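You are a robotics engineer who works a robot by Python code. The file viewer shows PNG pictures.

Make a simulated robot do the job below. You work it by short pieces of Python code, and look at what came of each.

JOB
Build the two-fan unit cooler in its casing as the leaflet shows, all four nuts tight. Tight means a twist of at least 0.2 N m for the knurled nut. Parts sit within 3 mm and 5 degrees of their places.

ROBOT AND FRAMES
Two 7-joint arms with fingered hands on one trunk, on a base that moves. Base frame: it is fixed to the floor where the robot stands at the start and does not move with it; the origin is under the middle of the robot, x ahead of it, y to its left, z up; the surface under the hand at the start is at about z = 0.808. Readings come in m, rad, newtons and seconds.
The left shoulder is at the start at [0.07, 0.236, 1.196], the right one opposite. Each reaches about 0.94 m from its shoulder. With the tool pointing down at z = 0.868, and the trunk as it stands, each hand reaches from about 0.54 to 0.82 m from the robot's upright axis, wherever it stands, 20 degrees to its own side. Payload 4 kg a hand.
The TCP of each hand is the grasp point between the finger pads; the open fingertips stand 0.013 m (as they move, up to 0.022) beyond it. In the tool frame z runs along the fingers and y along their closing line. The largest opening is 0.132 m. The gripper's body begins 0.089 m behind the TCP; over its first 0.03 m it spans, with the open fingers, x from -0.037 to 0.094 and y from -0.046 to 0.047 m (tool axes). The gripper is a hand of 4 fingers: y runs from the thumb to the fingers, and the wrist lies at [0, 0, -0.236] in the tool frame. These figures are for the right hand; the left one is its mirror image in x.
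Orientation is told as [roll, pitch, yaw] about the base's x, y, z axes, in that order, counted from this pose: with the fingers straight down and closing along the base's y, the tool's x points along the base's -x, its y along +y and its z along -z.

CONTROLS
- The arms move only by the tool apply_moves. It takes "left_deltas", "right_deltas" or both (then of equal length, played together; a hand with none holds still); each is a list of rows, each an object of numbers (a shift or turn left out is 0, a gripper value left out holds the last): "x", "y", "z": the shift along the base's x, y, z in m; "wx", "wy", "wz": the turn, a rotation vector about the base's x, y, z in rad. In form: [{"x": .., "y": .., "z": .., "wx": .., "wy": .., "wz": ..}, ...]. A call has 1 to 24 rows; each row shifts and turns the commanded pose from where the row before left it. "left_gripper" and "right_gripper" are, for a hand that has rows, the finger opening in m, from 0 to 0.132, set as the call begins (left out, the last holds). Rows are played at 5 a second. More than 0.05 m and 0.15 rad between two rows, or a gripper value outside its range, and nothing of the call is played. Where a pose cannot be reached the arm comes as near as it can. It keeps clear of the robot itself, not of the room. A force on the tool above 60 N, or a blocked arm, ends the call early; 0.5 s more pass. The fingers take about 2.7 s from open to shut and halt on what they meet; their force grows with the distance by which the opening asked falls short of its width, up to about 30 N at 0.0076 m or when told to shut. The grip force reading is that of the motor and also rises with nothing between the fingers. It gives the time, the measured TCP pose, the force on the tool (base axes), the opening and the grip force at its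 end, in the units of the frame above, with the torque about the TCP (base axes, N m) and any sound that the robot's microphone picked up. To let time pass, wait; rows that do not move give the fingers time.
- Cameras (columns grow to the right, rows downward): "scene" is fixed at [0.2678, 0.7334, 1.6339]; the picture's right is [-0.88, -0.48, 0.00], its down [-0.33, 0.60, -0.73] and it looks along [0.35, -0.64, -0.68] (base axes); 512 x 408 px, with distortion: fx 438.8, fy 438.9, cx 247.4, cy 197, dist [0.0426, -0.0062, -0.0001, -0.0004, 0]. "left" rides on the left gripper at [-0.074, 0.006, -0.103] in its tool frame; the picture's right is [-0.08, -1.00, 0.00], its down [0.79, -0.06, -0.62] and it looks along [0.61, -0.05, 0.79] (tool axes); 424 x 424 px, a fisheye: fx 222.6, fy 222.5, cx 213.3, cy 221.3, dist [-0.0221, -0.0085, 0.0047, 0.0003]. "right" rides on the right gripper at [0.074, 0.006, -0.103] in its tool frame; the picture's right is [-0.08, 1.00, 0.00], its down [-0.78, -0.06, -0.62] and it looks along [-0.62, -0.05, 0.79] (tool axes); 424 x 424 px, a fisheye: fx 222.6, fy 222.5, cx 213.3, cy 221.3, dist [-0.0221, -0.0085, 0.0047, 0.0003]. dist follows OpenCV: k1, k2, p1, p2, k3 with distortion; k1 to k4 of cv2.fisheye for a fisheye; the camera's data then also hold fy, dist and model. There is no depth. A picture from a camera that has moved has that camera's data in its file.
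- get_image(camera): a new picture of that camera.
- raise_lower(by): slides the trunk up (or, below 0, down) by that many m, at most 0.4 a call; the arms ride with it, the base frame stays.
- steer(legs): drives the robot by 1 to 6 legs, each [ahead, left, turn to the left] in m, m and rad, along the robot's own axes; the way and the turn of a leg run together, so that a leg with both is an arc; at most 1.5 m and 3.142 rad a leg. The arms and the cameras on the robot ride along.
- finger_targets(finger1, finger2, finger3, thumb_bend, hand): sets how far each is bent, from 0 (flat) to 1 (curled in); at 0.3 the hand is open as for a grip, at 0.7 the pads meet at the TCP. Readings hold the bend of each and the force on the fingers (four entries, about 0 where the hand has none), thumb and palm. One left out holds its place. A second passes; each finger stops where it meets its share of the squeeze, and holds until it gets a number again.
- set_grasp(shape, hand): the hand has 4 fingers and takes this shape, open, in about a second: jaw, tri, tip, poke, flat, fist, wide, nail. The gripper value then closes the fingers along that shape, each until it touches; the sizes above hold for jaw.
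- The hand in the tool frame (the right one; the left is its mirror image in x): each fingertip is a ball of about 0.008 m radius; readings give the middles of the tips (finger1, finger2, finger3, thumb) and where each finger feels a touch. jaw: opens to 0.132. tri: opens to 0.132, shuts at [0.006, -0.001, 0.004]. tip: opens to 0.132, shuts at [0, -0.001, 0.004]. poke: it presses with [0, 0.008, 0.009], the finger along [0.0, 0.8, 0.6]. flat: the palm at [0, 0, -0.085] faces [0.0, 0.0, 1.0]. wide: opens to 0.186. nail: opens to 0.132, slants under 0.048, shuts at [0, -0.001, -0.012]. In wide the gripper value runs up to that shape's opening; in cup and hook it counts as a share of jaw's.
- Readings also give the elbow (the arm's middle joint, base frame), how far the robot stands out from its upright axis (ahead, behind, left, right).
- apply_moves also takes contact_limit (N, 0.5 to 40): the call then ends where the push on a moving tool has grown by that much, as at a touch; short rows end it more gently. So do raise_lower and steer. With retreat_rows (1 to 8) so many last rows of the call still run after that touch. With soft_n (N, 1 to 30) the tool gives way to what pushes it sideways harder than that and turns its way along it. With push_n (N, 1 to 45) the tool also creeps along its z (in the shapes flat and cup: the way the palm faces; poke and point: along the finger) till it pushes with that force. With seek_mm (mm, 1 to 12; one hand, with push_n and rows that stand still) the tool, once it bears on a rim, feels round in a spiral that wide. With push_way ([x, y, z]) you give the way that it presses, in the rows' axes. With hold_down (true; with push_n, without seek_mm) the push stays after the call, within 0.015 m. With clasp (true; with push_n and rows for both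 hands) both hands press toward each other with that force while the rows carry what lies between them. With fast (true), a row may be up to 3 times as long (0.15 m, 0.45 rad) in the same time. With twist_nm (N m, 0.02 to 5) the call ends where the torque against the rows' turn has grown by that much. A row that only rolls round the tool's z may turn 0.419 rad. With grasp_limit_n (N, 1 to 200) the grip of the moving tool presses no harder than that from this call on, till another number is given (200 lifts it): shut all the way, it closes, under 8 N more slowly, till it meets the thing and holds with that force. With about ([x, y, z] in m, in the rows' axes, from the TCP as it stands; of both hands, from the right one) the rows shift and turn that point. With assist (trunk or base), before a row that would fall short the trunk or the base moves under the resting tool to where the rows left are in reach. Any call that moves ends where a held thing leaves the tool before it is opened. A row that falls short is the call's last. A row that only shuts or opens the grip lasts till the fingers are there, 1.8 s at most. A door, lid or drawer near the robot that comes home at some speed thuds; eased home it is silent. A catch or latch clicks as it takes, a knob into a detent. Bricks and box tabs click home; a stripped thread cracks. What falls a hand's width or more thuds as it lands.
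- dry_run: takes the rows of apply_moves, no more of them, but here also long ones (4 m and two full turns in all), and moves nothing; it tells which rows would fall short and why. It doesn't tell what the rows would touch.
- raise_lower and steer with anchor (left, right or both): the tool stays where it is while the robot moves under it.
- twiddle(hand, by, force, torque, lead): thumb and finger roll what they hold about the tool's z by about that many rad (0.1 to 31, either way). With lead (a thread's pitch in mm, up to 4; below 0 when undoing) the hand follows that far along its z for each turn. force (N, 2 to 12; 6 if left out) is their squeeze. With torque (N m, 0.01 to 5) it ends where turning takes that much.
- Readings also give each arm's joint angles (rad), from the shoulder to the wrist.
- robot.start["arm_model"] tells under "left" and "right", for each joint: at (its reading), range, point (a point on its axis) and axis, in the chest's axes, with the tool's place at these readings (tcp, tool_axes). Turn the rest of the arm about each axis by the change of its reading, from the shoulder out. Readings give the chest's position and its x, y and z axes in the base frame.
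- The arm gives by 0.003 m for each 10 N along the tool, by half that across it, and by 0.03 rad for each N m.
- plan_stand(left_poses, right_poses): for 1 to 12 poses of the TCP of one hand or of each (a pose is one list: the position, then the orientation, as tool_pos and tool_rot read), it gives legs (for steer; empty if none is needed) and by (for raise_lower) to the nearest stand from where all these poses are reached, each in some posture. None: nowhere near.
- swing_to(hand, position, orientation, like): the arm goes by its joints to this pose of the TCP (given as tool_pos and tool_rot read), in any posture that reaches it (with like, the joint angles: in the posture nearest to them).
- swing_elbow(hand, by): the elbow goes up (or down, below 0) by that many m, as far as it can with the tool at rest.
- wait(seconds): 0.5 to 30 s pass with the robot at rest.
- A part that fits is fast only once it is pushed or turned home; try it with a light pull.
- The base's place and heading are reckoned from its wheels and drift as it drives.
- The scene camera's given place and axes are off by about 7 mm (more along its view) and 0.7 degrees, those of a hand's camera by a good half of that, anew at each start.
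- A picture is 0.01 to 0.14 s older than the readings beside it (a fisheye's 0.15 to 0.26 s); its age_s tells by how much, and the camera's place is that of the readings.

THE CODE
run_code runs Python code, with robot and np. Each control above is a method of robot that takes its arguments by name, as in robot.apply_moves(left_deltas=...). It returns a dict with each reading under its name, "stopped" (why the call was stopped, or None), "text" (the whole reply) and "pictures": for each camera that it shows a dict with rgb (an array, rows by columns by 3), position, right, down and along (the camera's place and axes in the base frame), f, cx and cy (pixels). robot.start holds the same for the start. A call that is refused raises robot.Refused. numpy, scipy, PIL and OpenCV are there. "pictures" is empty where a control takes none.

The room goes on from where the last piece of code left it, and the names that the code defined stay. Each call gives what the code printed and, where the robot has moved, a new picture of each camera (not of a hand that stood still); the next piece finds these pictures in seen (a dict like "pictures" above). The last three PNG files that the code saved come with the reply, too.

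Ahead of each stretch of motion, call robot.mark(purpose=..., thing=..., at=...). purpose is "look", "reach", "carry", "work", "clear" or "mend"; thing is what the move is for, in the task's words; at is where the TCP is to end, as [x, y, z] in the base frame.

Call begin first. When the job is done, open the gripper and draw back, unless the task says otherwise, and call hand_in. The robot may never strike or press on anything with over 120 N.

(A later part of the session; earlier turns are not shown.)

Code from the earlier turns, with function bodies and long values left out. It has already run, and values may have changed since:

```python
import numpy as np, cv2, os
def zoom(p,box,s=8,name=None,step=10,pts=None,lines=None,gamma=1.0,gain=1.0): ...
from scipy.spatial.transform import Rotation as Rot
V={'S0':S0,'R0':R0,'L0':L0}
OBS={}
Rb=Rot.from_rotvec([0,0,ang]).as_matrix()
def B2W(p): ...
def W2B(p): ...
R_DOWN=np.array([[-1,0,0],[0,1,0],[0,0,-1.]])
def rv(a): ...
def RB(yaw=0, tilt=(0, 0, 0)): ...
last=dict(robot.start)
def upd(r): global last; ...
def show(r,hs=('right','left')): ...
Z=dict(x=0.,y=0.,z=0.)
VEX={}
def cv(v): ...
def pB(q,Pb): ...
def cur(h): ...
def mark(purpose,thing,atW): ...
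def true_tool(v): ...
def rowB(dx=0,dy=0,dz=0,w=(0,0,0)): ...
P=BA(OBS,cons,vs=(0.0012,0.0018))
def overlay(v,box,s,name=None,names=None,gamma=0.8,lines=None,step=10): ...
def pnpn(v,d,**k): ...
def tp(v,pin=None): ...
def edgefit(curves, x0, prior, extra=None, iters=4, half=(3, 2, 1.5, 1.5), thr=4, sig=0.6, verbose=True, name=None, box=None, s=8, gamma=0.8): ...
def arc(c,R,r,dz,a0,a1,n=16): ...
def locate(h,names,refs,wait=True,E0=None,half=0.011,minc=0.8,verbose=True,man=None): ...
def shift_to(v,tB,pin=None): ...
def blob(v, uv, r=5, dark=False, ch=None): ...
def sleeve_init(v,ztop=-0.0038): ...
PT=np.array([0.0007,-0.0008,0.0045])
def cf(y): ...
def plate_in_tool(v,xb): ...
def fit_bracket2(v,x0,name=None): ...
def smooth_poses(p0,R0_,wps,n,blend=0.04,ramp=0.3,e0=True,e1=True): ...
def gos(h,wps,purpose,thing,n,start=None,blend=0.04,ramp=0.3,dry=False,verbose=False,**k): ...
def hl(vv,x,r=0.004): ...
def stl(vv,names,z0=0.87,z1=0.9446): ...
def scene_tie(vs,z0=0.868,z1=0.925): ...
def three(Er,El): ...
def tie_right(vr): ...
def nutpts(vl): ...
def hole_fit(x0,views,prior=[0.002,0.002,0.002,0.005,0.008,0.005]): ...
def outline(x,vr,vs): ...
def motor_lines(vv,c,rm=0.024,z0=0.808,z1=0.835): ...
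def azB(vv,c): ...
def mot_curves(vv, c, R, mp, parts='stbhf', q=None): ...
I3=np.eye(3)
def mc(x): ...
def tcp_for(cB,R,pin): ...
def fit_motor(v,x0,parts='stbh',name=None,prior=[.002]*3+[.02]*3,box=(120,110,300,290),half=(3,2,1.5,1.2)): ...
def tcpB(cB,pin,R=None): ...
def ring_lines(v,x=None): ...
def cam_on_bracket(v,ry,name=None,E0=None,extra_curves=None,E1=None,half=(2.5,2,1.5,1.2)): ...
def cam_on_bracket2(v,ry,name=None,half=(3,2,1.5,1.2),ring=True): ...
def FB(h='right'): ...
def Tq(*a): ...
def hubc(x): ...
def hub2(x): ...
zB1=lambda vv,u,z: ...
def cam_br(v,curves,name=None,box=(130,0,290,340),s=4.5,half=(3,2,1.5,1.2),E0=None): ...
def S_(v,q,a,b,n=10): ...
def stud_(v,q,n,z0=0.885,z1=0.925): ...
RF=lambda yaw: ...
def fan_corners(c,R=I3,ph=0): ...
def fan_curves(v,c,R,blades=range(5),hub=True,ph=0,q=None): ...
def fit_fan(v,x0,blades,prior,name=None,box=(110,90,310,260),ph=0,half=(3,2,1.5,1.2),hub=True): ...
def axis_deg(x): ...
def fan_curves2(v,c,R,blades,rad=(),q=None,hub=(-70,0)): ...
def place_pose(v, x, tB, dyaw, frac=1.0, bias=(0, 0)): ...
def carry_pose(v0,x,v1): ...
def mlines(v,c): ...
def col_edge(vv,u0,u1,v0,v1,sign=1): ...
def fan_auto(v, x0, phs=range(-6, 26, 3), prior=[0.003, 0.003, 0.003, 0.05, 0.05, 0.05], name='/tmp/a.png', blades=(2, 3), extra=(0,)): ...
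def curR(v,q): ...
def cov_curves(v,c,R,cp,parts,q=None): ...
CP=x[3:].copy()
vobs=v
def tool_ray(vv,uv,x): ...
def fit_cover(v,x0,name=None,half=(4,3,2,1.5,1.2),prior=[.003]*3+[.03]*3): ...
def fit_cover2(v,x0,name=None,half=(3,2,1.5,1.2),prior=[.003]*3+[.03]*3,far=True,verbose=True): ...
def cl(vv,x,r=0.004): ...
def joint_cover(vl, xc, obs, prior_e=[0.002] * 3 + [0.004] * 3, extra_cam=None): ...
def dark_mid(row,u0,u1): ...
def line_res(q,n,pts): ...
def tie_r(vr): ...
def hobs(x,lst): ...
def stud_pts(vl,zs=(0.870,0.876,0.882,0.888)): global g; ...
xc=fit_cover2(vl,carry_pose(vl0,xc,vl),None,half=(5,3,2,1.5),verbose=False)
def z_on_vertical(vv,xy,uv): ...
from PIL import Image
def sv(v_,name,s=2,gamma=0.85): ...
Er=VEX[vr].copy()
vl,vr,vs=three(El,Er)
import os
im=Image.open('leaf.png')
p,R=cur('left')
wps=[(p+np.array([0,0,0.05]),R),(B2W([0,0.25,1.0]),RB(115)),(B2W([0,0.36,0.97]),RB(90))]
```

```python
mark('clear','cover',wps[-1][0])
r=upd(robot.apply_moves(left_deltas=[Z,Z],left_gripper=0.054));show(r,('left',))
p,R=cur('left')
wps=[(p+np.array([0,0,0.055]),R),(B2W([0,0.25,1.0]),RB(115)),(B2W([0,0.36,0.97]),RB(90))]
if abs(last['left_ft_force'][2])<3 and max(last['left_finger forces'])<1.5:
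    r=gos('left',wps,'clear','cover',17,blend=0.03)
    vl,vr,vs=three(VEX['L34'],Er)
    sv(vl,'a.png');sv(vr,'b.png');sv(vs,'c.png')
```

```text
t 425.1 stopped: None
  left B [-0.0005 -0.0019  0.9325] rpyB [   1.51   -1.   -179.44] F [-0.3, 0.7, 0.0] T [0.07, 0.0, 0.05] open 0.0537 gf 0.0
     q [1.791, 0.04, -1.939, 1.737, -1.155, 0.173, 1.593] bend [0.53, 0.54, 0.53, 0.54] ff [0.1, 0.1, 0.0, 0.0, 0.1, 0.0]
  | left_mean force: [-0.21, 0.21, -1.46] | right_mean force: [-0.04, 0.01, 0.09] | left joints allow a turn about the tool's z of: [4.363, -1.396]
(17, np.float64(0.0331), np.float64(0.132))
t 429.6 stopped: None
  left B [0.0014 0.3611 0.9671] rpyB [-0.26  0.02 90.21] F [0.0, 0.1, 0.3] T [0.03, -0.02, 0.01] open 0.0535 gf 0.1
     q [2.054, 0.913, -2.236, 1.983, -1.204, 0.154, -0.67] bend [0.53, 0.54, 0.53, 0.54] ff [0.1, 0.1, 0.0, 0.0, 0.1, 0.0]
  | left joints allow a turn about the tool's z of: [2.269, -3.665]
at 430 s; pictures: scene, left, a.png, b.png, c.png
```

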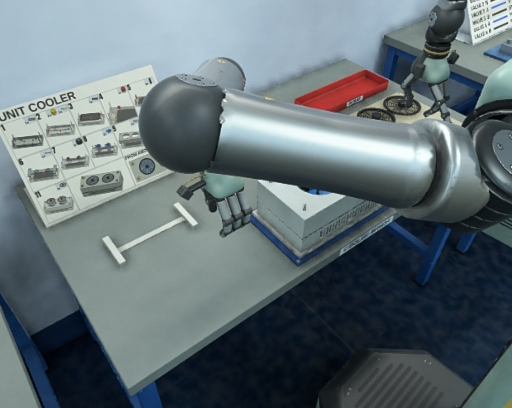

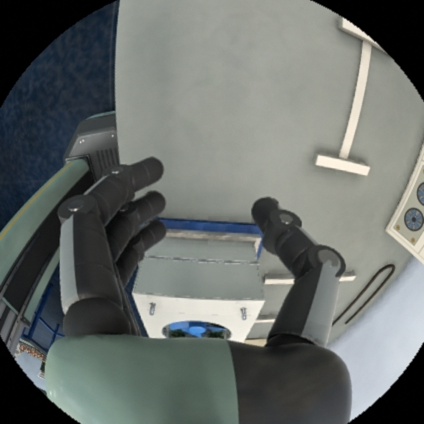

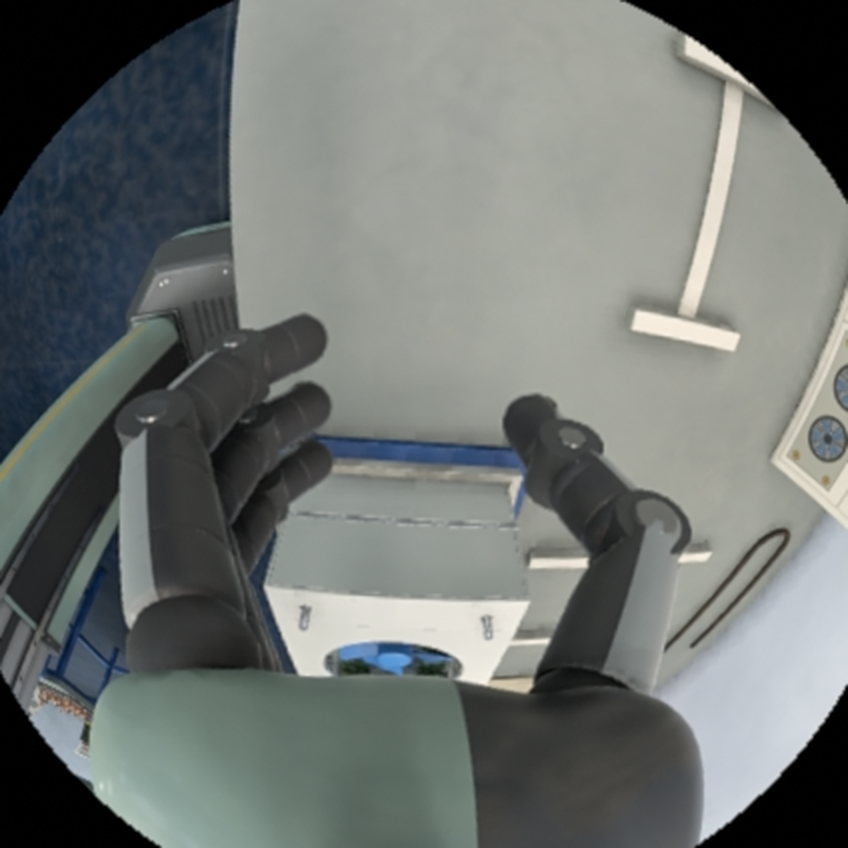

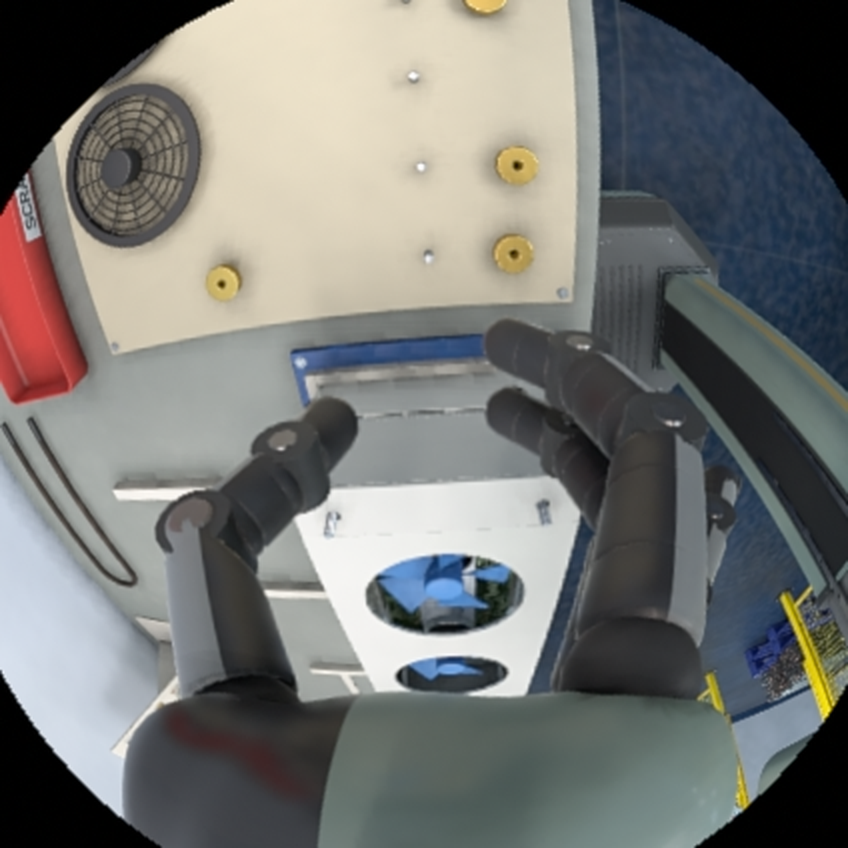

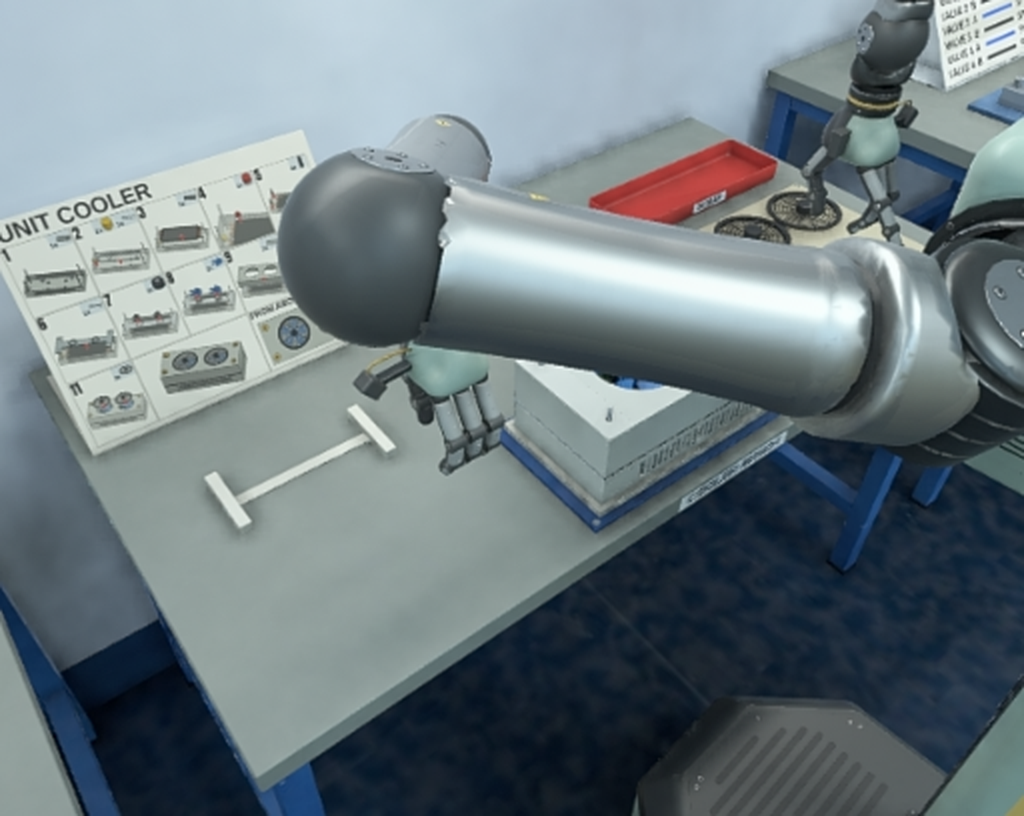

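```python
tie_r(vr)
print(CP, xc)
# views in which nuts are near the camera
res=[]
for k in V:
    if k[0]=='R' and k in VEX:
        q=cv(k)
        for n_ in('n1','n2','n3','n4'):
            d=B2W(P[n_])-np.array(q['position']);u=pB(q,P[n_]);u=np.ravel(u)
            if np.linalg.norm(d)<0.17 and np.hypot(u[0]-213,u[1]-221)<215:
                res.append((round(np.degrees(np.arctan2(np.hypot(d[0],d[1]),-d[2]))),k,n_,round(np.linalg.norm(d),3),u.round()))
res.sort(key=lambda a:-a[0])
for a in res[:25]:print(a)
```

```text
shift [-0.29  0.23]
[0.0851 0.2004 0.0799 0.0583] [ 0.0009 -0.0003  0.9304  0.0052 -0.0052 -0.001 ]
at 430 s; pictures: none, as the robot has not moved
```

```python
print({k:W2B(P[k]).round(4) for k in('n1','n2','n3','n4','g1','g2','stFR','stBL')})
res=[]
for k in V:
    if k[0]=='R' and k in VEX:
        q=cv(k)
        for n_ in('n1','n2','n3','n4'):
            d=np.array(P[n_])-np.array(q['position']);u=pB(q,W2B(P[n_])[None]);u=np.ravel(u)
            if np.linalg.norm(d)<0.2 and np.hypot(u[0]-213,u[1]-221)<215 and u[1]<335:
                res.append((round(np.degrees(np.arctan2(np.hypot(d[0],d[1]),-d[2]))),k,n_,round(np.linalg.norm(d),3),u.round()))
res.sort(key=lambda a:-a[0])
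for a in res[:25]:print(a)
```

```text
{'n1': array([-0.0599, -0.29  ,  0.82  ]), 'n2': array([-0.0629, -0.3491,  0.8201]), 'n3': array([-0.0504, -0.4672,  0.8201]), 'n4': array([ 0.1388, -0.2937,  0.8201]), 'g1': array([ 0.2002, -0.4008,  0.8255]), 'g2': array([ 0.1994, -0.5352,  0.826 ]), 'stFR': array([-0.0603, -0.1787,  0.9443]), 'stBL': array([0.0601, 0.1785, 0.9447])}
(53, 'R32', 'n3', np.float64(0.19), array([206., 278.]))
(53, 'R72', 'n1', np.float64(0.2), array([387., 204.]))
(52, 'R31', 'n3', np.float64(0.188), array([206., 276.]))
(50, 'R72', 'n2', np.float64(0.185), array([408., 137.]))
(49, 'R71', 'n2', np.float64(0.185), array([406., 137.]))
(47, 'R86', 'n2', np.float64(0.175), array([393., 104.]))
(47, 'R87', 'n2', np.float64(0.174), array([394., 107.]))
(44, 'R94', 'n3', np.float64(0.164), array([383., 101.]))
(43, 'R85', 'n2', np.float64(0.185), array([378., 106.]))
(43, 'R93', 'n3', np.float64(0.163), array([381.,  99.]))
(41, 'R71', 'n4', np.float64(0.159), array([132., 212.]))
(41, 'R72', 'n4', np.float64(0.157), array([132., 213.]))
(39, 'R92', 'n3', np.float64(0.174), array([365.,  96.]))
(38, 'R77', 'n4', np.float64(0.149), array([292., 199.]))
(38, 'R78', 'n4', np.float64(0.152), array([293., 200.]))
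(38, 'R79', 'n4', np.float64(0.151), array([294., 200.]))
(33, 'R37', 'n1', np.float64(0.169), array([283., 183.]))
(33, 'R45', 'n2', np.float64(0.168), array([286., 183.]))
(33, 'R46', 'n2', np.float64(0.169), array([288., 183.]))
(32, 'R38', 'n1', np.float64(0.168), array([283., 182.]))
(32, 'R59', 'n3', np.float64(0.167), array([270., 186.]))
(32, 'R60', 'n3', np.float64(0.166), array([273., 185.]))
(31, 'R39', 'n1', np.float64(0.178), array([279., 176.]))
(29, 'R44', 'n2', np.float64(0.194), array([278., 168.]))
(28, 'R36', 'n1', np.float64(0.191), array([272., 166.]))
at 430 s; pictures: none, as the robot has not moved
```

```python
def crop(v,c,hw,s,lines=None,gamma=0.8):
    q=cv(v);u=pB(q,np.array(c)[None])[0];box=(int(u[0]-hw),int(u[1]-hw),int(u[0]+hw),int(u[1]+hw))
    zoom(V[v],box,s,'t_.png',lines=lines,gamma=gamma);return Image.open('t_.png').copy()
def tile(ims,name,nc=3):
    w=max(i.width for i in ims);h=max(i.height for i in ims);nr=(len(ims)+nc-1)//nc
    o_=Image.new('RGB',(w*nc,h*nr))
    for i,im in enumerate(ims): o_.paste(im,((i%nc)*w,(i//nc)*h))
    o_.save(name)
ims=[]
for v_,n_ in(('R32','n3'),('R72','n2'),('R86','n2'),('R71','n4'),('R77','n4'),('R37','n1')):
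    ims.append(crop(v_,W2B(P[n_])-[0,0,0.004],26,10))
tile(ims,'a.png');os.remove('t_.png')
```

```text
at 430 s; pictures: a.png
```

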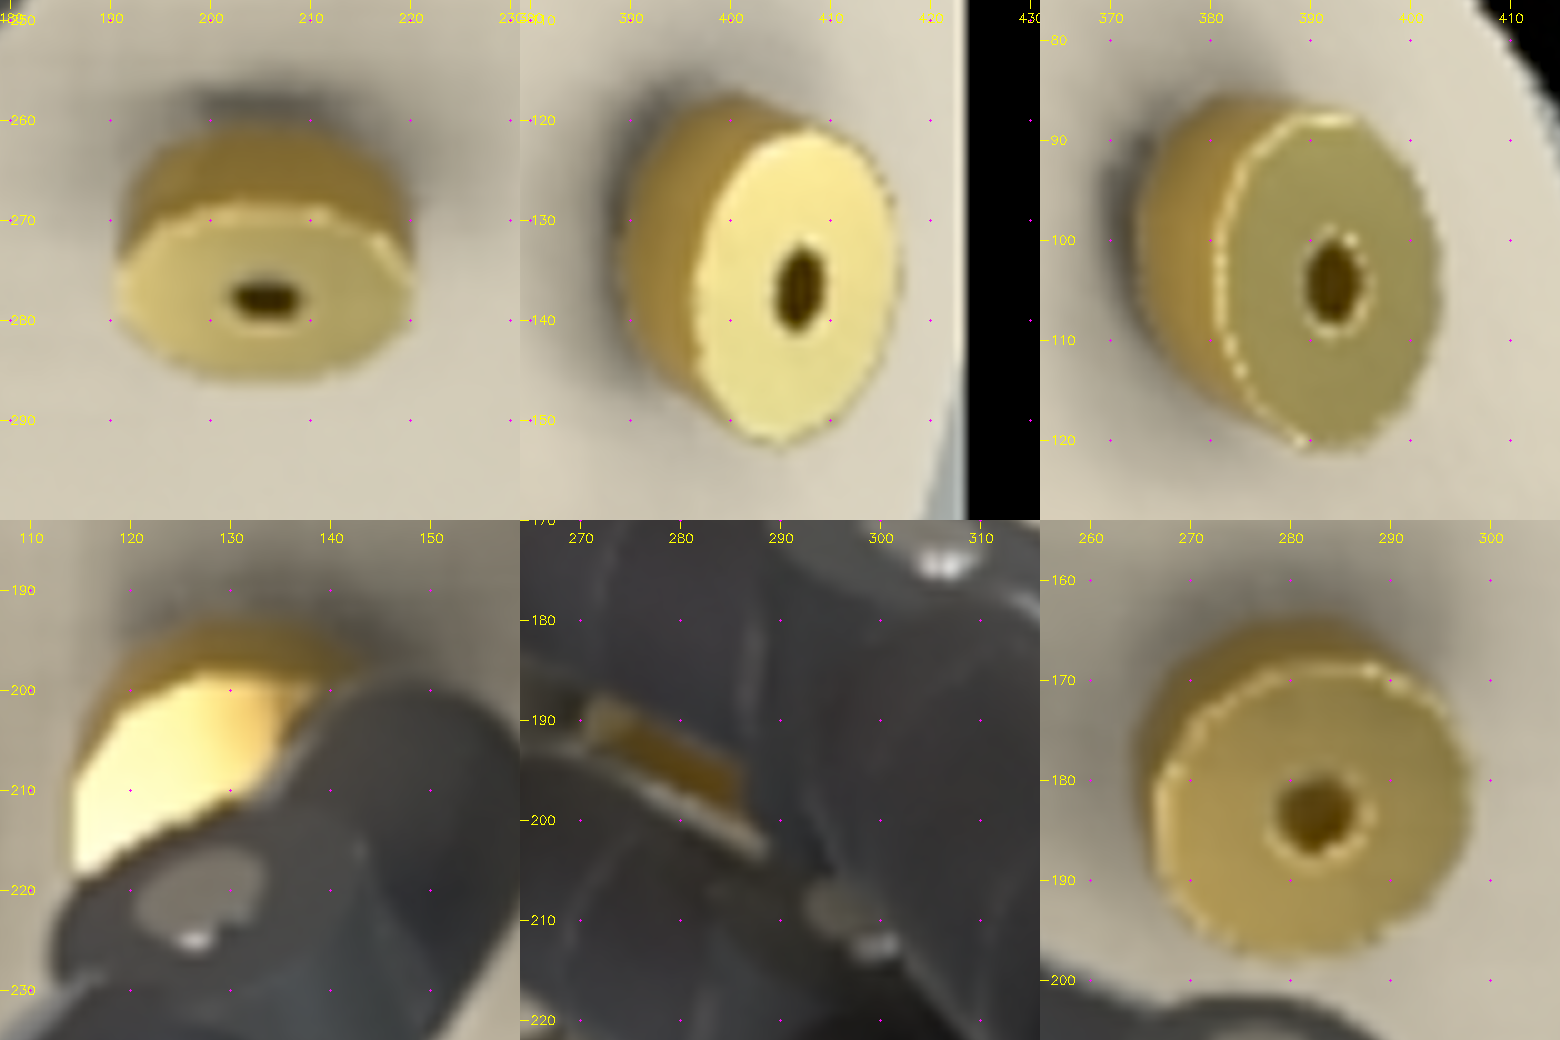

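```python
def nut_curves(v,c,R,r,th,rh=0.003,q=None,top=((0,360),),hole=True,bot=(-70,70)):
    q=cv(v) if q is None else q;a=azB(v,c);o=[]
    for a0,a1 in top: o.append((v,pB(q,arc(c,R,r,0,a+a0,a+a1,max(6,int((a1-a0)/10))))))
    if hole: o.append((v,pB(q,arc(c,R,rh,0,0,360,16))))
    if bot: o.append((v,pB(q,arc(c,R,r,-th,a+bot[0],a+bot[1],14))))
    return o
for v_,n_ in(('R32','n3'),('R72','n2'),('R86','n2'),('R37','n1'),('R45','n2'),('R59','n3')):
    q_=cv(v_);c0=W2B(P[n_])
    x=edgefit(lambda x:nut_curves(v_,np.array([x[0],x[1],0.82]),I3,x[2],x[3],x[4],q=q_),[c0[0],c0[1],0.012,0.008,0.003],[0.002]*5)
# cover top in the right observer view
q_=cv(vr)
parts=[('end',-1,-0.06,0.07),('side',1,-0.16,0.0),('side',-1,-0.16,0.0),('hole',-1,0,360,40),('hole',1,200,340,14)]
x=edgefit(lambda x:cov_curves(vr,x[:3],rv(x[3:]),CP,parts,q=q_),[0,0,0.929,0,0,0],[0.001,0.001,0.003,0.005,0.003,0.005],name='a.png',box={vr:(130,195,310,350)},s=6)
```

```text
x [ -50.5 -466.7   12.9    8.5    2.7] sd [0.1 0.2 0.1 0.3 0.2]
 per curve (n,mean,rms) [(33, 0.01, 0.42), (16, -0.0, 0.22), (13, -0.01, 0.24)]
x [ -61.2 -348.8   12.3    9.1    3.1] sd [0.2 0.1 0.1 0.3 0.2]
 per curve (n,mean,rms) [(36, 0.11, 0.56), (16, -0.01, 0.1), (9, 0.02, 0.16)]
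x [ -62.3 -349.1   12.6    9.     3. ] sd [0.1 0.1 0.1 0.3 0.1]
 per curve (n,mean,rms) [(36, -0.08, 0.59), (16, 0.0, 0.16), (12, 0.04, 0.29)]
x [ -59.8 -289.6   12.7    8.3    3. ] sd [0.1 0.1 0.1 0.5 0.1]
 per curve (n,mean,rms) [(34, -0.01, 0.43), (16, 0.0, 0.14), (13, 0.01, 0.25)]
x [ -62.9 -349.    12.8    8.6    3. ] sd [0.1 0.1 0.1 0.5 0.1]
 per curve (n,mean,rms) [(34, -0.04, 0.54), (16, 0.0, 0.17), (13, 0.04, 0.26)]
x [ -50.2 -467.1   12.5    8.5    3.1] sd [0.1 0.1 0.1 0.5 0.1]
 per curve (n,mean,rms) [(28, -0.05, 0.41), (16, 0.0, 0.14), (13, 0.03, 0.24)]
x [ -0.7  -0.5 930.2   2.1   0.   -1.2] sd [0.3 0.5 0.3 2.3 2.5 2.9]
 per curve (n,mean,rms) [(10, -0.09, 0.25), (12, 0.16, 0.2), (12, -0.21, 0.25), (40, -0.22, 0.38), (14, -0.33, 0.36)]
at 430 s; pictures: a.png
```

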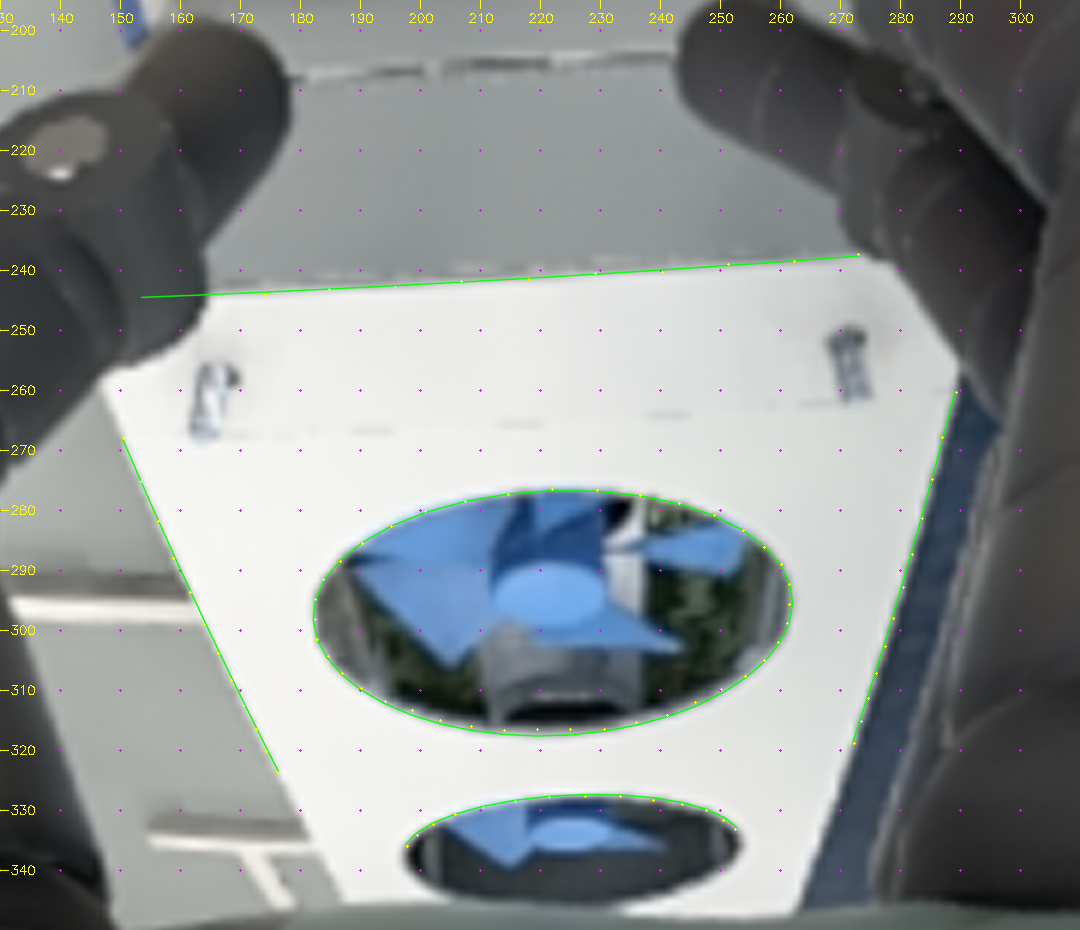

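```python
ZC=0.930;RN=0.0126;TN=0.0087
vlobs=vl
c=W2B(P['n1'])
mark('reach','knurled nut',tcpB([c[0],c[1],0.818],PT)[0])
r=upd(robot.set_grasp(shape='tip',hand='right'))
wps=[tcpB([c[0],c[1],0.88],PT),tcpB([c[0],c[1],0.842],PT)]
r=gos('right',wps,None,None,10,blend=0.03,right_gripper=0.038)
v=locate('right',['n1','n2','n3','n4','g1','bdFL','bdBL','bsBR','bsFR'],refs=('R37','R36','R45','R71',vobs),E0=VEX['R37'])
print(last['right_fingertips'])
overlay(v,(0,0,424,424),2.2,'a.png')
```

```text
(10, np.float64(0.0206), np.float64(0.002))
t 433.5 stopped: None
  right B [-0.0604 -0.2894  0.8466] rpyB [-0.04 -0.2  90.03] F [1.0, -0.4, -0.4] T [-0.03, 0.0, 0.01] open 0.0395 gf 0.1
     q [1.676, 1.223, -2.166, 2.239, -1.143, -0.269, -0.522] bend [0.03, 0.59, 0.01, 0.57] ff [0.1, 0.0, 0.0, 0.0, 0.0, 0.1]
  | right joints allow a turn about the tool's z of: [3.491, -2.443]
R105 pnp [-2.5  2.7 -0.9 -0.5  0.9 -4.6] sd [0.4 0.5 0.8 2.8 2.9 1.9] res [[0.0, 0.2], [-0.7, -0.4], [0.5, -0.0]]
  used ['n2', 'n4', 'bsBR']
R105 pinch B [-0.0628 -0.2887  0.8411] rpy [-0.01 -0.16 89.79]
[[0.0229, 0.1003, -0.0101], [-0.0001, 0.0264, 0.0053], [-0.0225, 0.1035, -0.0136], [0.0002, -0.0285, 0.0025]]
at 434 s; pictures: scene, right, a.png
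```

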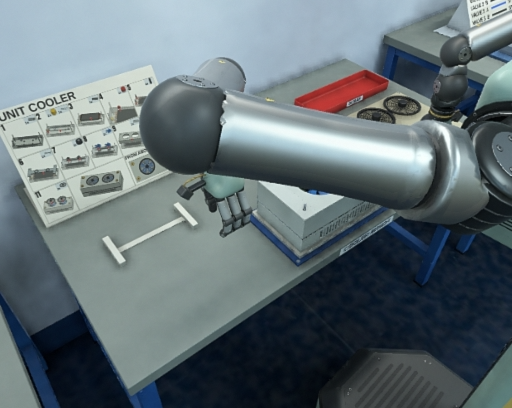

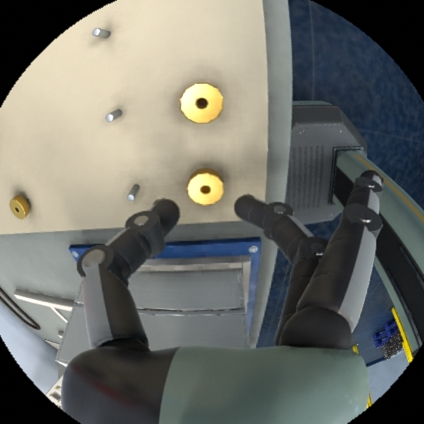

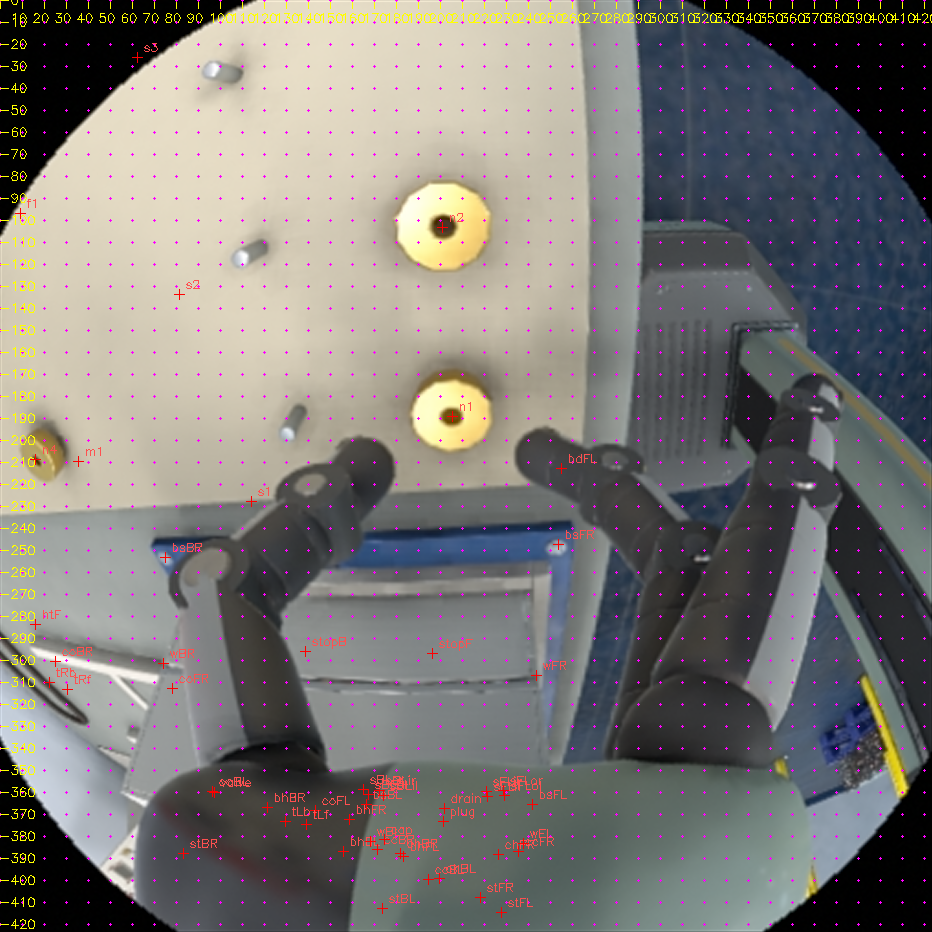

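```python
for k in V:
    if k[0]=='R' and 'tips' in V[k]:
        t=np.array(V[k]['tips'])
        if t[0][1]>0.07 and t[1][1]<0.03: print(k,t[1],t[3],'idle',t[0],t[2])
man={'n1':blob(v,(205,189),r=6,dark=True),'n2':blob(v,(201,103),r=8,dark=True),'bsFR':blob(v,(253,248.5),r=4),'bsBR':OBS[v]['bsBR']}
print(man)
```

```text
R22 [0.0003 0.0184 0.0051] [-0.0003 -0.0207  0.0028] idle [ 0.0233  0.0983 -0.0082] [-0.0231  0.1027 -0.0128]
R23 [0.0003 0.0184 0.0051] [-0.0003 -0.0207  0.0028] idle [ 0.0235  0.1022 -0.0124] [-0.0231  0.1027 -0.0128]
R24 [0.0006 0.0058 0.0036] [-0.0001 -0.0095  0.0027] idle [ 0.0233  0.1002 -0.0104] [-0.0229  0.1005 -0.011 ]
R25 [0.0006 0.0058 0.0036] [ 0.0001 -0.0089  0.002 ] idle [0.023  0.0812 0.0029] [-0.0234  0.0782  0.0034]
R26 [0.0006 0.0058 0.0036] [-0.0007 -0.0078  0.0018] idle [0.0235 0.0801 0.0034] [-0.0232  0.0777  0.0035]
R27 [0.0006 0.0058 0.0036] [ 0.0003 -0.0091  0.0011] idle [0.0235 0.0801 0.0034] [-0.0232  0.0777  0.0035]
R28 [0.0006 0.0058 0.0036] [ 0.0003 -0.0091  0.0011] idle [0.0235 0.0801 0.0034] [-0.0232  0.0777  0.0035]
R29 [-0.0005  0.0172  0.0044] [ 0.0007 -0.0197  0.0026] idle [ 0.0228  0.0911 -0.0032] [-0.0229  0.0929 -0.0052]
R30 [0.0003 0.0245 0.0044] [ 0.0004 -0.0274  0.0029] idle [ 0.0233  0.1043 -0.012 ] [-0.0225  0.1008 -0.0109]
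R31 [0.0002 0.0227 0.0048] [ 0.0003 -0.0239  0.0042] idle [ 0.0233  0.1043 -0.012 ] [-0.0231  0.1008 -0.0104]
R32 [0.0001 0.0158 0.0052] [-0.0002 -0.0166  0.0023] idle [ 0.0229  0.0934 -0.0043] [-0.0232  0.0916 -0.0033]
R33 [-0.0003  0.015   0.0053] [ 0.     -0.0159  0.0035] idle [ 0.023   0.0883 -0.0006] [-0.0233  0.0777  0.0043]
R34 [-0.0003  0.015   0.0053] [ 0.     -0.0159  0.0035] idle [ 0.0232  0.0892 -0.0011] [-0.0233  0.0777  0.0043]
R35 [-0.0003  0.015   0.0053] [-0.0001 -0.015   0.0025] idle [ 0.0232  0.0892 -0.0011] [-0.0233  0.0777  0.0043]
R36 [-0.0001  0.0221  0.0044] [ 0.     -0.0243  0.0034] idle [ 0.0231  0.0987 -0.0077] [-0.0234  0.1019 -0.0121]
R37 [-0.0001  0.0221  0.0044] [ 0.     -0.0243  0.0034] idle [ 0.0231  0.0987 -0.0077] [-0.0234  0.1019 -0.0121]
R38 [0.0003 0.0118 0.0043] [ 0.0002 -0.0152  0.0036] idle [ 0.0232  0.0851 -0.001 ] [-0.0231  0.0865 -0.0008]
R39 [0.0003 0.0118 0.0043] [ 0.0002 -0.0152  0.0036] idle [0.0229 0.0831 0.0016] [-0.0227  0.0841  0.0013]
R40 [0.0003 0.0118 0.0043] [ 0.0002 -0.0152  0.0036] idle [0.0232 0.0837 0.0011] [-0.0227  0.0829  0.0004]
R41 [0.0003 0.0118 0.0043] [ 0.0002 -0.0152  0.0036] idle [0.0232 0.0837 0.0011] [-0.0227  0.0829  0.0004]
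R42 [-0.0003  0.0114  0.0047] [-0.0007 -0.0137  0.002 ] idle [0.0228 0.0779 0.0046] [-0.0229  0.0775  0.0042]
R43 [-0.0008  0.0225  0.0057] [ 0.0005 -0.023   0.0038] idle [ 0.0228  0.1    -0.0092] [-0.0234  0.102  -0.0118]
R44 [-0.0008  0.0225  0.0057] [ 0.0005 -0.023   0.0038] idle [ 0.0226  0.1022 -0.0114] [-0.0234  0.102  -0.0118]
R45 [-0.0008  0.0225  0.0057] [ 0.0005 -0.023   0.0038] idle [ 0.0226  0.1022 -0.0114] [-0.0234  0.102  -0.0118]
R46 [-0.0003  0.0139  0.0051] [ 0.0001 -0.0141  0.0041] idle [0.0231 0.0848 0.0015] [-0.0223  0.0837  0.0003]
R47 [-0.0003  0.0139  0.0051] [-0.0007 -0.0135  0.0027] idle [0.0231 0.0848 0.0015] [-0.0228  0.0833  0.0013]
R48 [-0.0003  0.0139  0.0051] [-0.0007 -0.0135  0.0027] idle [0.0231 0.0848 0.0015] [-0.0228  0.0833  0.0013]
R49 [0.0005 0.0123 0.0053] [-0.0007 -0.0135  0.0027] idle [0.023  0.0779 0.0041] [-0.0225  0.0775  0.0036]
R50 [0.0003 0.0222 0.0057] [ 0.0003 -0.0245  0.0034] idle [ 0.0229  0.1013 -0.012 ] [-0.0225  0.102  -0.0119]
R51 [0.0003 0.0222 0.0057] [ 0.0003 -0.0245  0.0034] idle [ 0.0229  0.1013 -0.012 ] [-0.0234  0.1033 -0.0125]
R52 [0.0003 0.0222 0.0057] [ 0.0003 -0.0245  0.0034] idle [ 0.0229  0.1013 -0.012 ] [-0.0234  0.1033 -0.0125]
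R53 [0.     0.0127 0.0052] [-0.0002 -0.0139  0.0029] idle [ 0.023   0.093  -0.0053] [-0.0232  0.0928 -0.0038]
R54 [0.     0.0127 0.0052] [-0.0002 -0.0139  0.0029] idle [0.0229 0.0849 0.0011] [-0.023   0.082   0.0012]
R55 [0.     0.0127 0.0052] [-0.0002 -0.0139  0.0029] idle [0.0229 0.0849 0.0011] [-0.023   0.082   0.0012]
R56 [0.     0.0127 0.0052] [-0.0002 -0.0139  0.0029] idle [0.0229 0.0849 0.0011] [-0.023   0.082   0.0012]
R57 [-0.0003  0.0225  0.0048] [-0.001  -0.0245  0.004 ] idle [ 0.0229  0.1026 -0.0119] [-0.0229  0.1021 -0.0117]
R58 [-0.0003  0.0225  0.0048] [-0.001  -0.0245  0.004 ] idle [ 0.0229  0.1026 -0.0119] [-0.0234  0.1032 -0.0117]
R59 [-0.0003  0.0225  0.0048] [-0.001  -0.0245  0.004 ] idle [ 0.0229  0.1026 -0.0119] [-0.0234  0.1032 -0.0117]
R60 [-0.0003  0.014   0.0054] [-0.0004 -0.0139  0.003 ] idle [ 0.0228  0.0892 -0.0019] [-0.0232  0.0905 -0.0023]
R61 [0.0005 0.0125 0.0051] [-0.0004 -0.0139  0.003 ] idle [0.0229 0.0782 0.0037] [-0.0233  0.0782  0.0028]
R62 [0.0005 0.0125 0.0051] [ 0.0002 -0.0131  0.003 ] idle [0.0229 0.0782 0.0037] [-0.0233  0.0782  0.0028]
R63 [0.0005 0.0125 0.0051] [ 0.0002 -0.0131  0.003 ] idle [0.0229 0.0782 0.0037] [-0.0233  0.0782  0.0028]
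R64 [-0.0001  0.0131  0.0044] [-0.0006 -0.014   0.0037] idle [0.0229 0.0782 0.0037] [-0.0233  0.0782  0.0028]
R65 [0.0001 0.0222 0.0044] [ 0.0003 -0.0242  0.0037] idle [ 0.023   0.1009 -0.0118] [-0.0222  0.1011 -0.0102]
R105 [-0.0001  0.0264  0.0053] [ 0.0002 -0.0285  0.0025] idle [ 0.0229  0.1003 -0.0101] [-0.0225  0.1035 -0.0136]
{'n1': (np.float64(205.09), np.float64(189.31)), 'n2': (np.float64(201.39), np.float64(102.88)), 'bsFR': (np.float64(253.3), np.float64(248.99)), 'bsBR': (np.float64(74.53253981413445), np.float64(253.20123718598225))}
at 434 s; pictures: none, as the robot has not moved
```

```python
pnpn(v,man,E0=VEX['R37'].copy());tp(v)
q_=cv(v);c0=W2B(P['n1'])
x=edgefit(lambda x:nut_curves(v,x[:3],I3,RN,TN,q=q_,bot=(-50,50)),[c0[0],c0[1],0.82],[0.002,0.002,0.0005],name='a.png',box={v:(150,150,270,230)},s=10)
PN=np.array([0.0,-0.0008,0.0045])
d=shift_to(v,[x[0],x[1],0.8168],PN);print(d)
```

```text
R105 pnp [-2.4  3.  -1.9 -2.6 -0.6 -0.5] sd [0.4 0.5 0.7 3.1 2.4 1.8] res [[0.2, 0.3], [-0.1, 0.1], [0.2, -0.8], [-0.3, -0.0]]
R105 pinch B [-0.0629 -0.2885  0.84  ] rpy [-0.14 -0.08 90.03]
x [ -59.6 -289.5  818.5] sd [0.1 0.4 0.8]
 per curve (n,mean,rms) [(36, -0.26, 0.38), (16, 0.55, 0.6), (14, -0.01, 0.21)]
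[ 0.0033 -0.0017 -0.0232]
at 434 s; pictures: a.png
```

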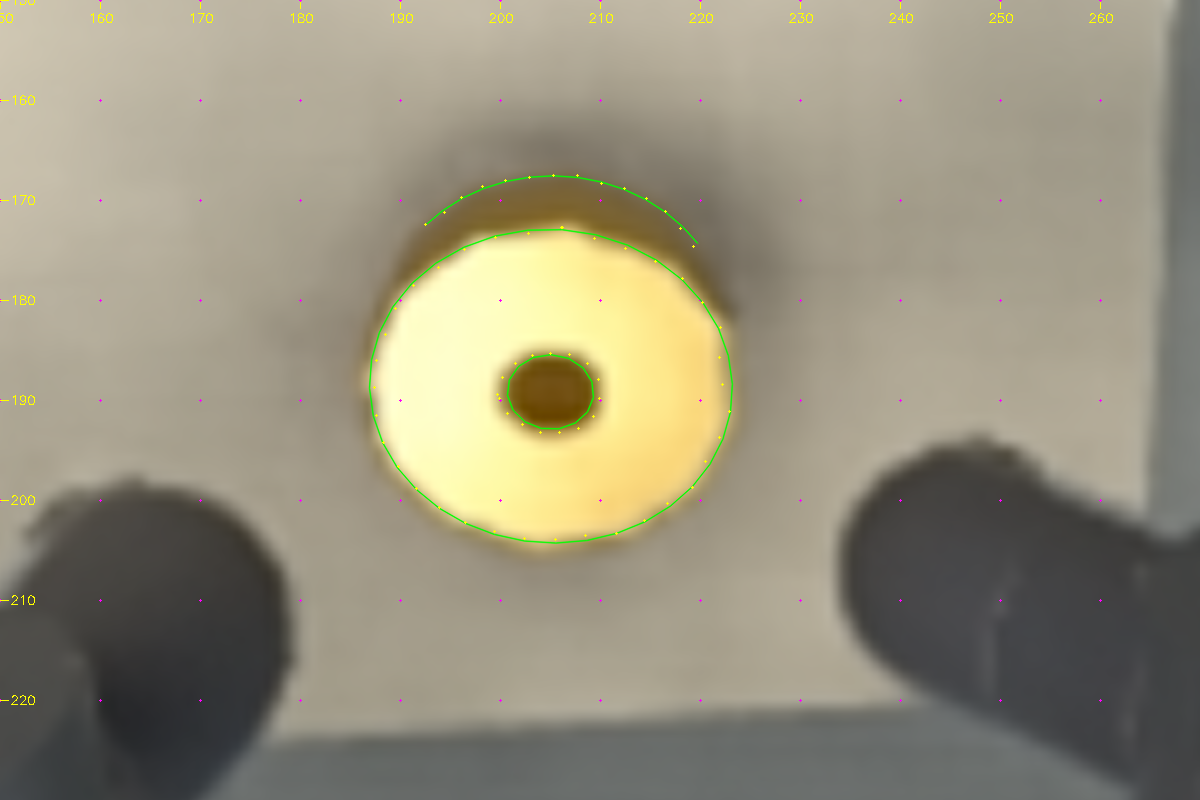

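```python
d=shift_to(v,[x[0],-0.2898,0.8165],PT);print(d)
rows=[rowB(d[0]*0.6,d[1]*0.6,-0.005),rowB(d[0]*0.4,d[1]*0.4,-0.005),rowB(dz=-0.005),rowB(dz=-0.004)];rem=d[2]+0.019
rows+=[rowB(dz=rem*0.45),rowB(dz=rem*0.33),rowB(dz=rem*0.22)]
r=upd(robot.apply_moves(right_deltas=rows,contact_limit=2));show(r,('right',))
v=locate('right',['n1','n2','bsBR','bsFR'],refs=(v,),E0=VEX[v]);print(FB(),last['right_finger forces'],last['right_fingertips'])
zoom(V[v],(140,160,280,260),8,'a.png')
```

```text
[ 0.0033 -0.0013 -0.0235]
t 435.7 stopped: None
  right B [-0.0575 -0.2901  0.8224] rpyB [-0.05 -0.28 90.02] F [0.1, 0.5, 0.0] T [0.01, -0.04, -0.02] open 0.0385 gf 0.0
     q [1.614, 1.203, -2.176, 2.182, -1.079, -0.298, -0.569] bend [0.01, 0.59, 0.01, 0.58] ff [0.0, 0.0, 0.1, 0.0, 0.0, 0.0]
  | right joints allow a turn about the tool's z of: [3.491, -2.443]
R106 pnp [-2.7  1.  -1.6 -5.2 -0.4 -0.4] sd [0.3 0.4 0.6 3.1 2.3 1.7] res [[0.2, 0.5], [-0.2, -0.0], [-0.3, -0.1], [0.1, -0.5]]
  used ['n1', 'n2', 'bsBR', 'bsFR']
R106 pinch B [-0.0593 -0.2912  0.8161] rpy [-0.21 -0.02 90.  ]
[-0.09 -0.21 -0.25] [0.0, 0.0, 0.1, 0.0, 0.0, 0.0] [[0.0228, 0.103, -0.0122], [-0.0001, 0.0264, 0.0053], [-0.0228, 0.1017, -0.0116], [-0.0004, -0.0296, 0.0035]]
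at 436 s; pictures: scene, right, a.png
```

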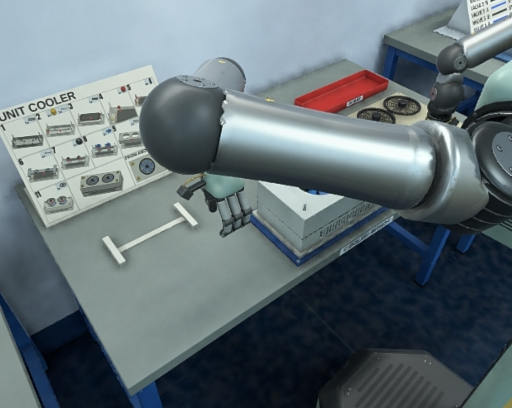

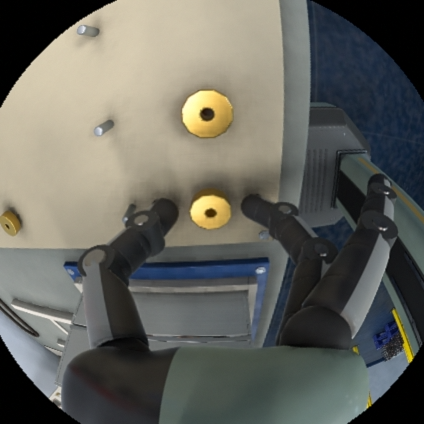

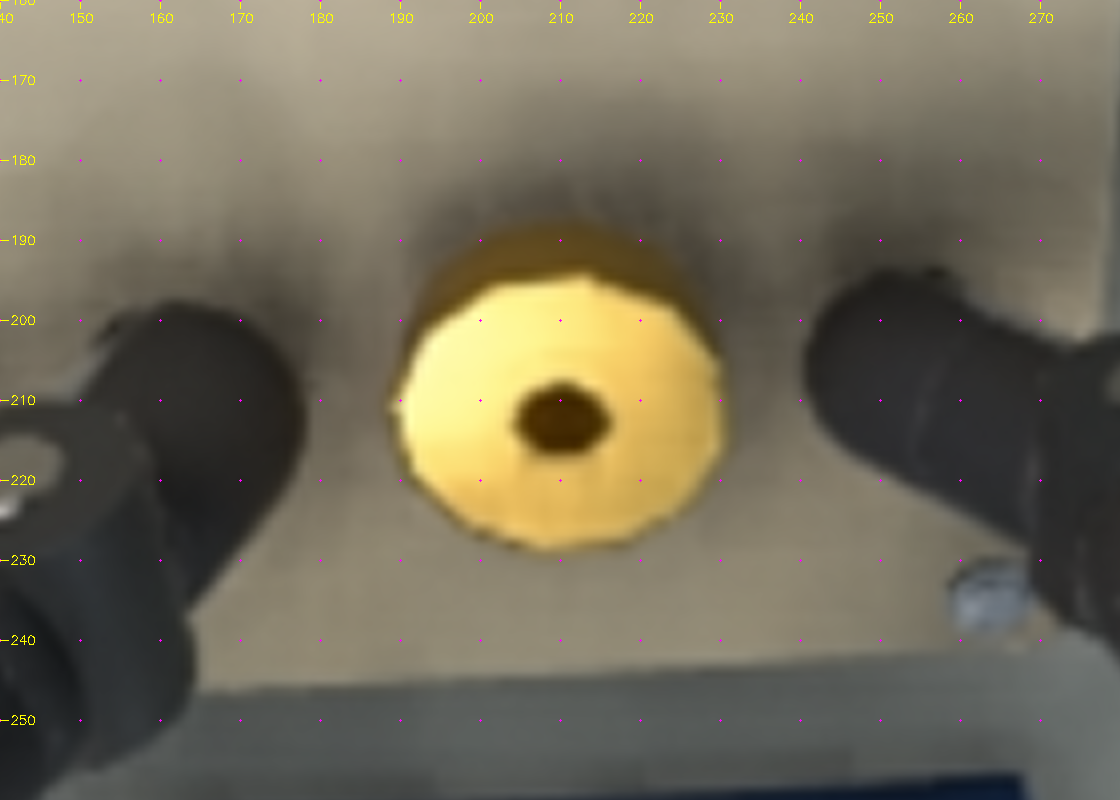

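```python
r=upd(robot.apply_moves(right_deltas=[Z]*6,right_gripper=0.0,grasp_limit_n=7));show(r,('right',))
v0=locate('right',['n2','bsBR','bsFR','n4'],refs=(v,),E0=VEX[v],wait=False);print(FB(),last['right_finger forces'],last['right_fingertips'])
zoom(V[v0],(140,160,280,260),8,'a.png')
```

```text
t 438.9 stopped: None
  right B [-0.0575 -0.2899  0.8224] rpyB [-0.07 -0.29 90.02] F [-0.1, -0.2, 0.2] T [0.02, 0.0, 0.01] open 0.023 gf 7.2
     q [1.614, 1.203, -2.176, 2.182, -1.077, -0.298, -0.569] bend [0.26, 0.64, 0.21, 0.63] ff [0.0, 5.2, 0.1, 0.0, 5.1, 0.0]
  | left_mean force: [-0.15, -0.06, -0.08] | right_mean force: [-0.01, 0.12, 0.09] | right_touch: [-, [-0.0005, 0.0117, 0.0053], -, [0.0007, -0.012, 0.0033]] | right joints allow a turn about the tool's z of: [3.491, -2.443]
R107 pnp [-2.8  1.1 -1.8 -6.3 -1.4 -0.7] sd [0.3 0.4 0.6 2.8 2.4 1.6] res [[0.0, 0.1], [-0.2, 0.0], [0.1, -0.2]]
  used ['n2', 'bsBR', 'bsFR']
R107 pinch B [-0.0593 -0.2912  0.8157] rpy [-0.29  0.01 89.98]
[-0.06  0.11  0.09] [0.0, 5.2, 0.1, 0.0, 5.1, 0.0] [[0.0228, 0.0774, 0.0037], [-0.0002, 0.0177, 0.0051], [-0.0222, 0.083, 0.0015], [0.0004, -0.0197, 0.0023]]
at 439 s; pictures: scene, right, a.png
```

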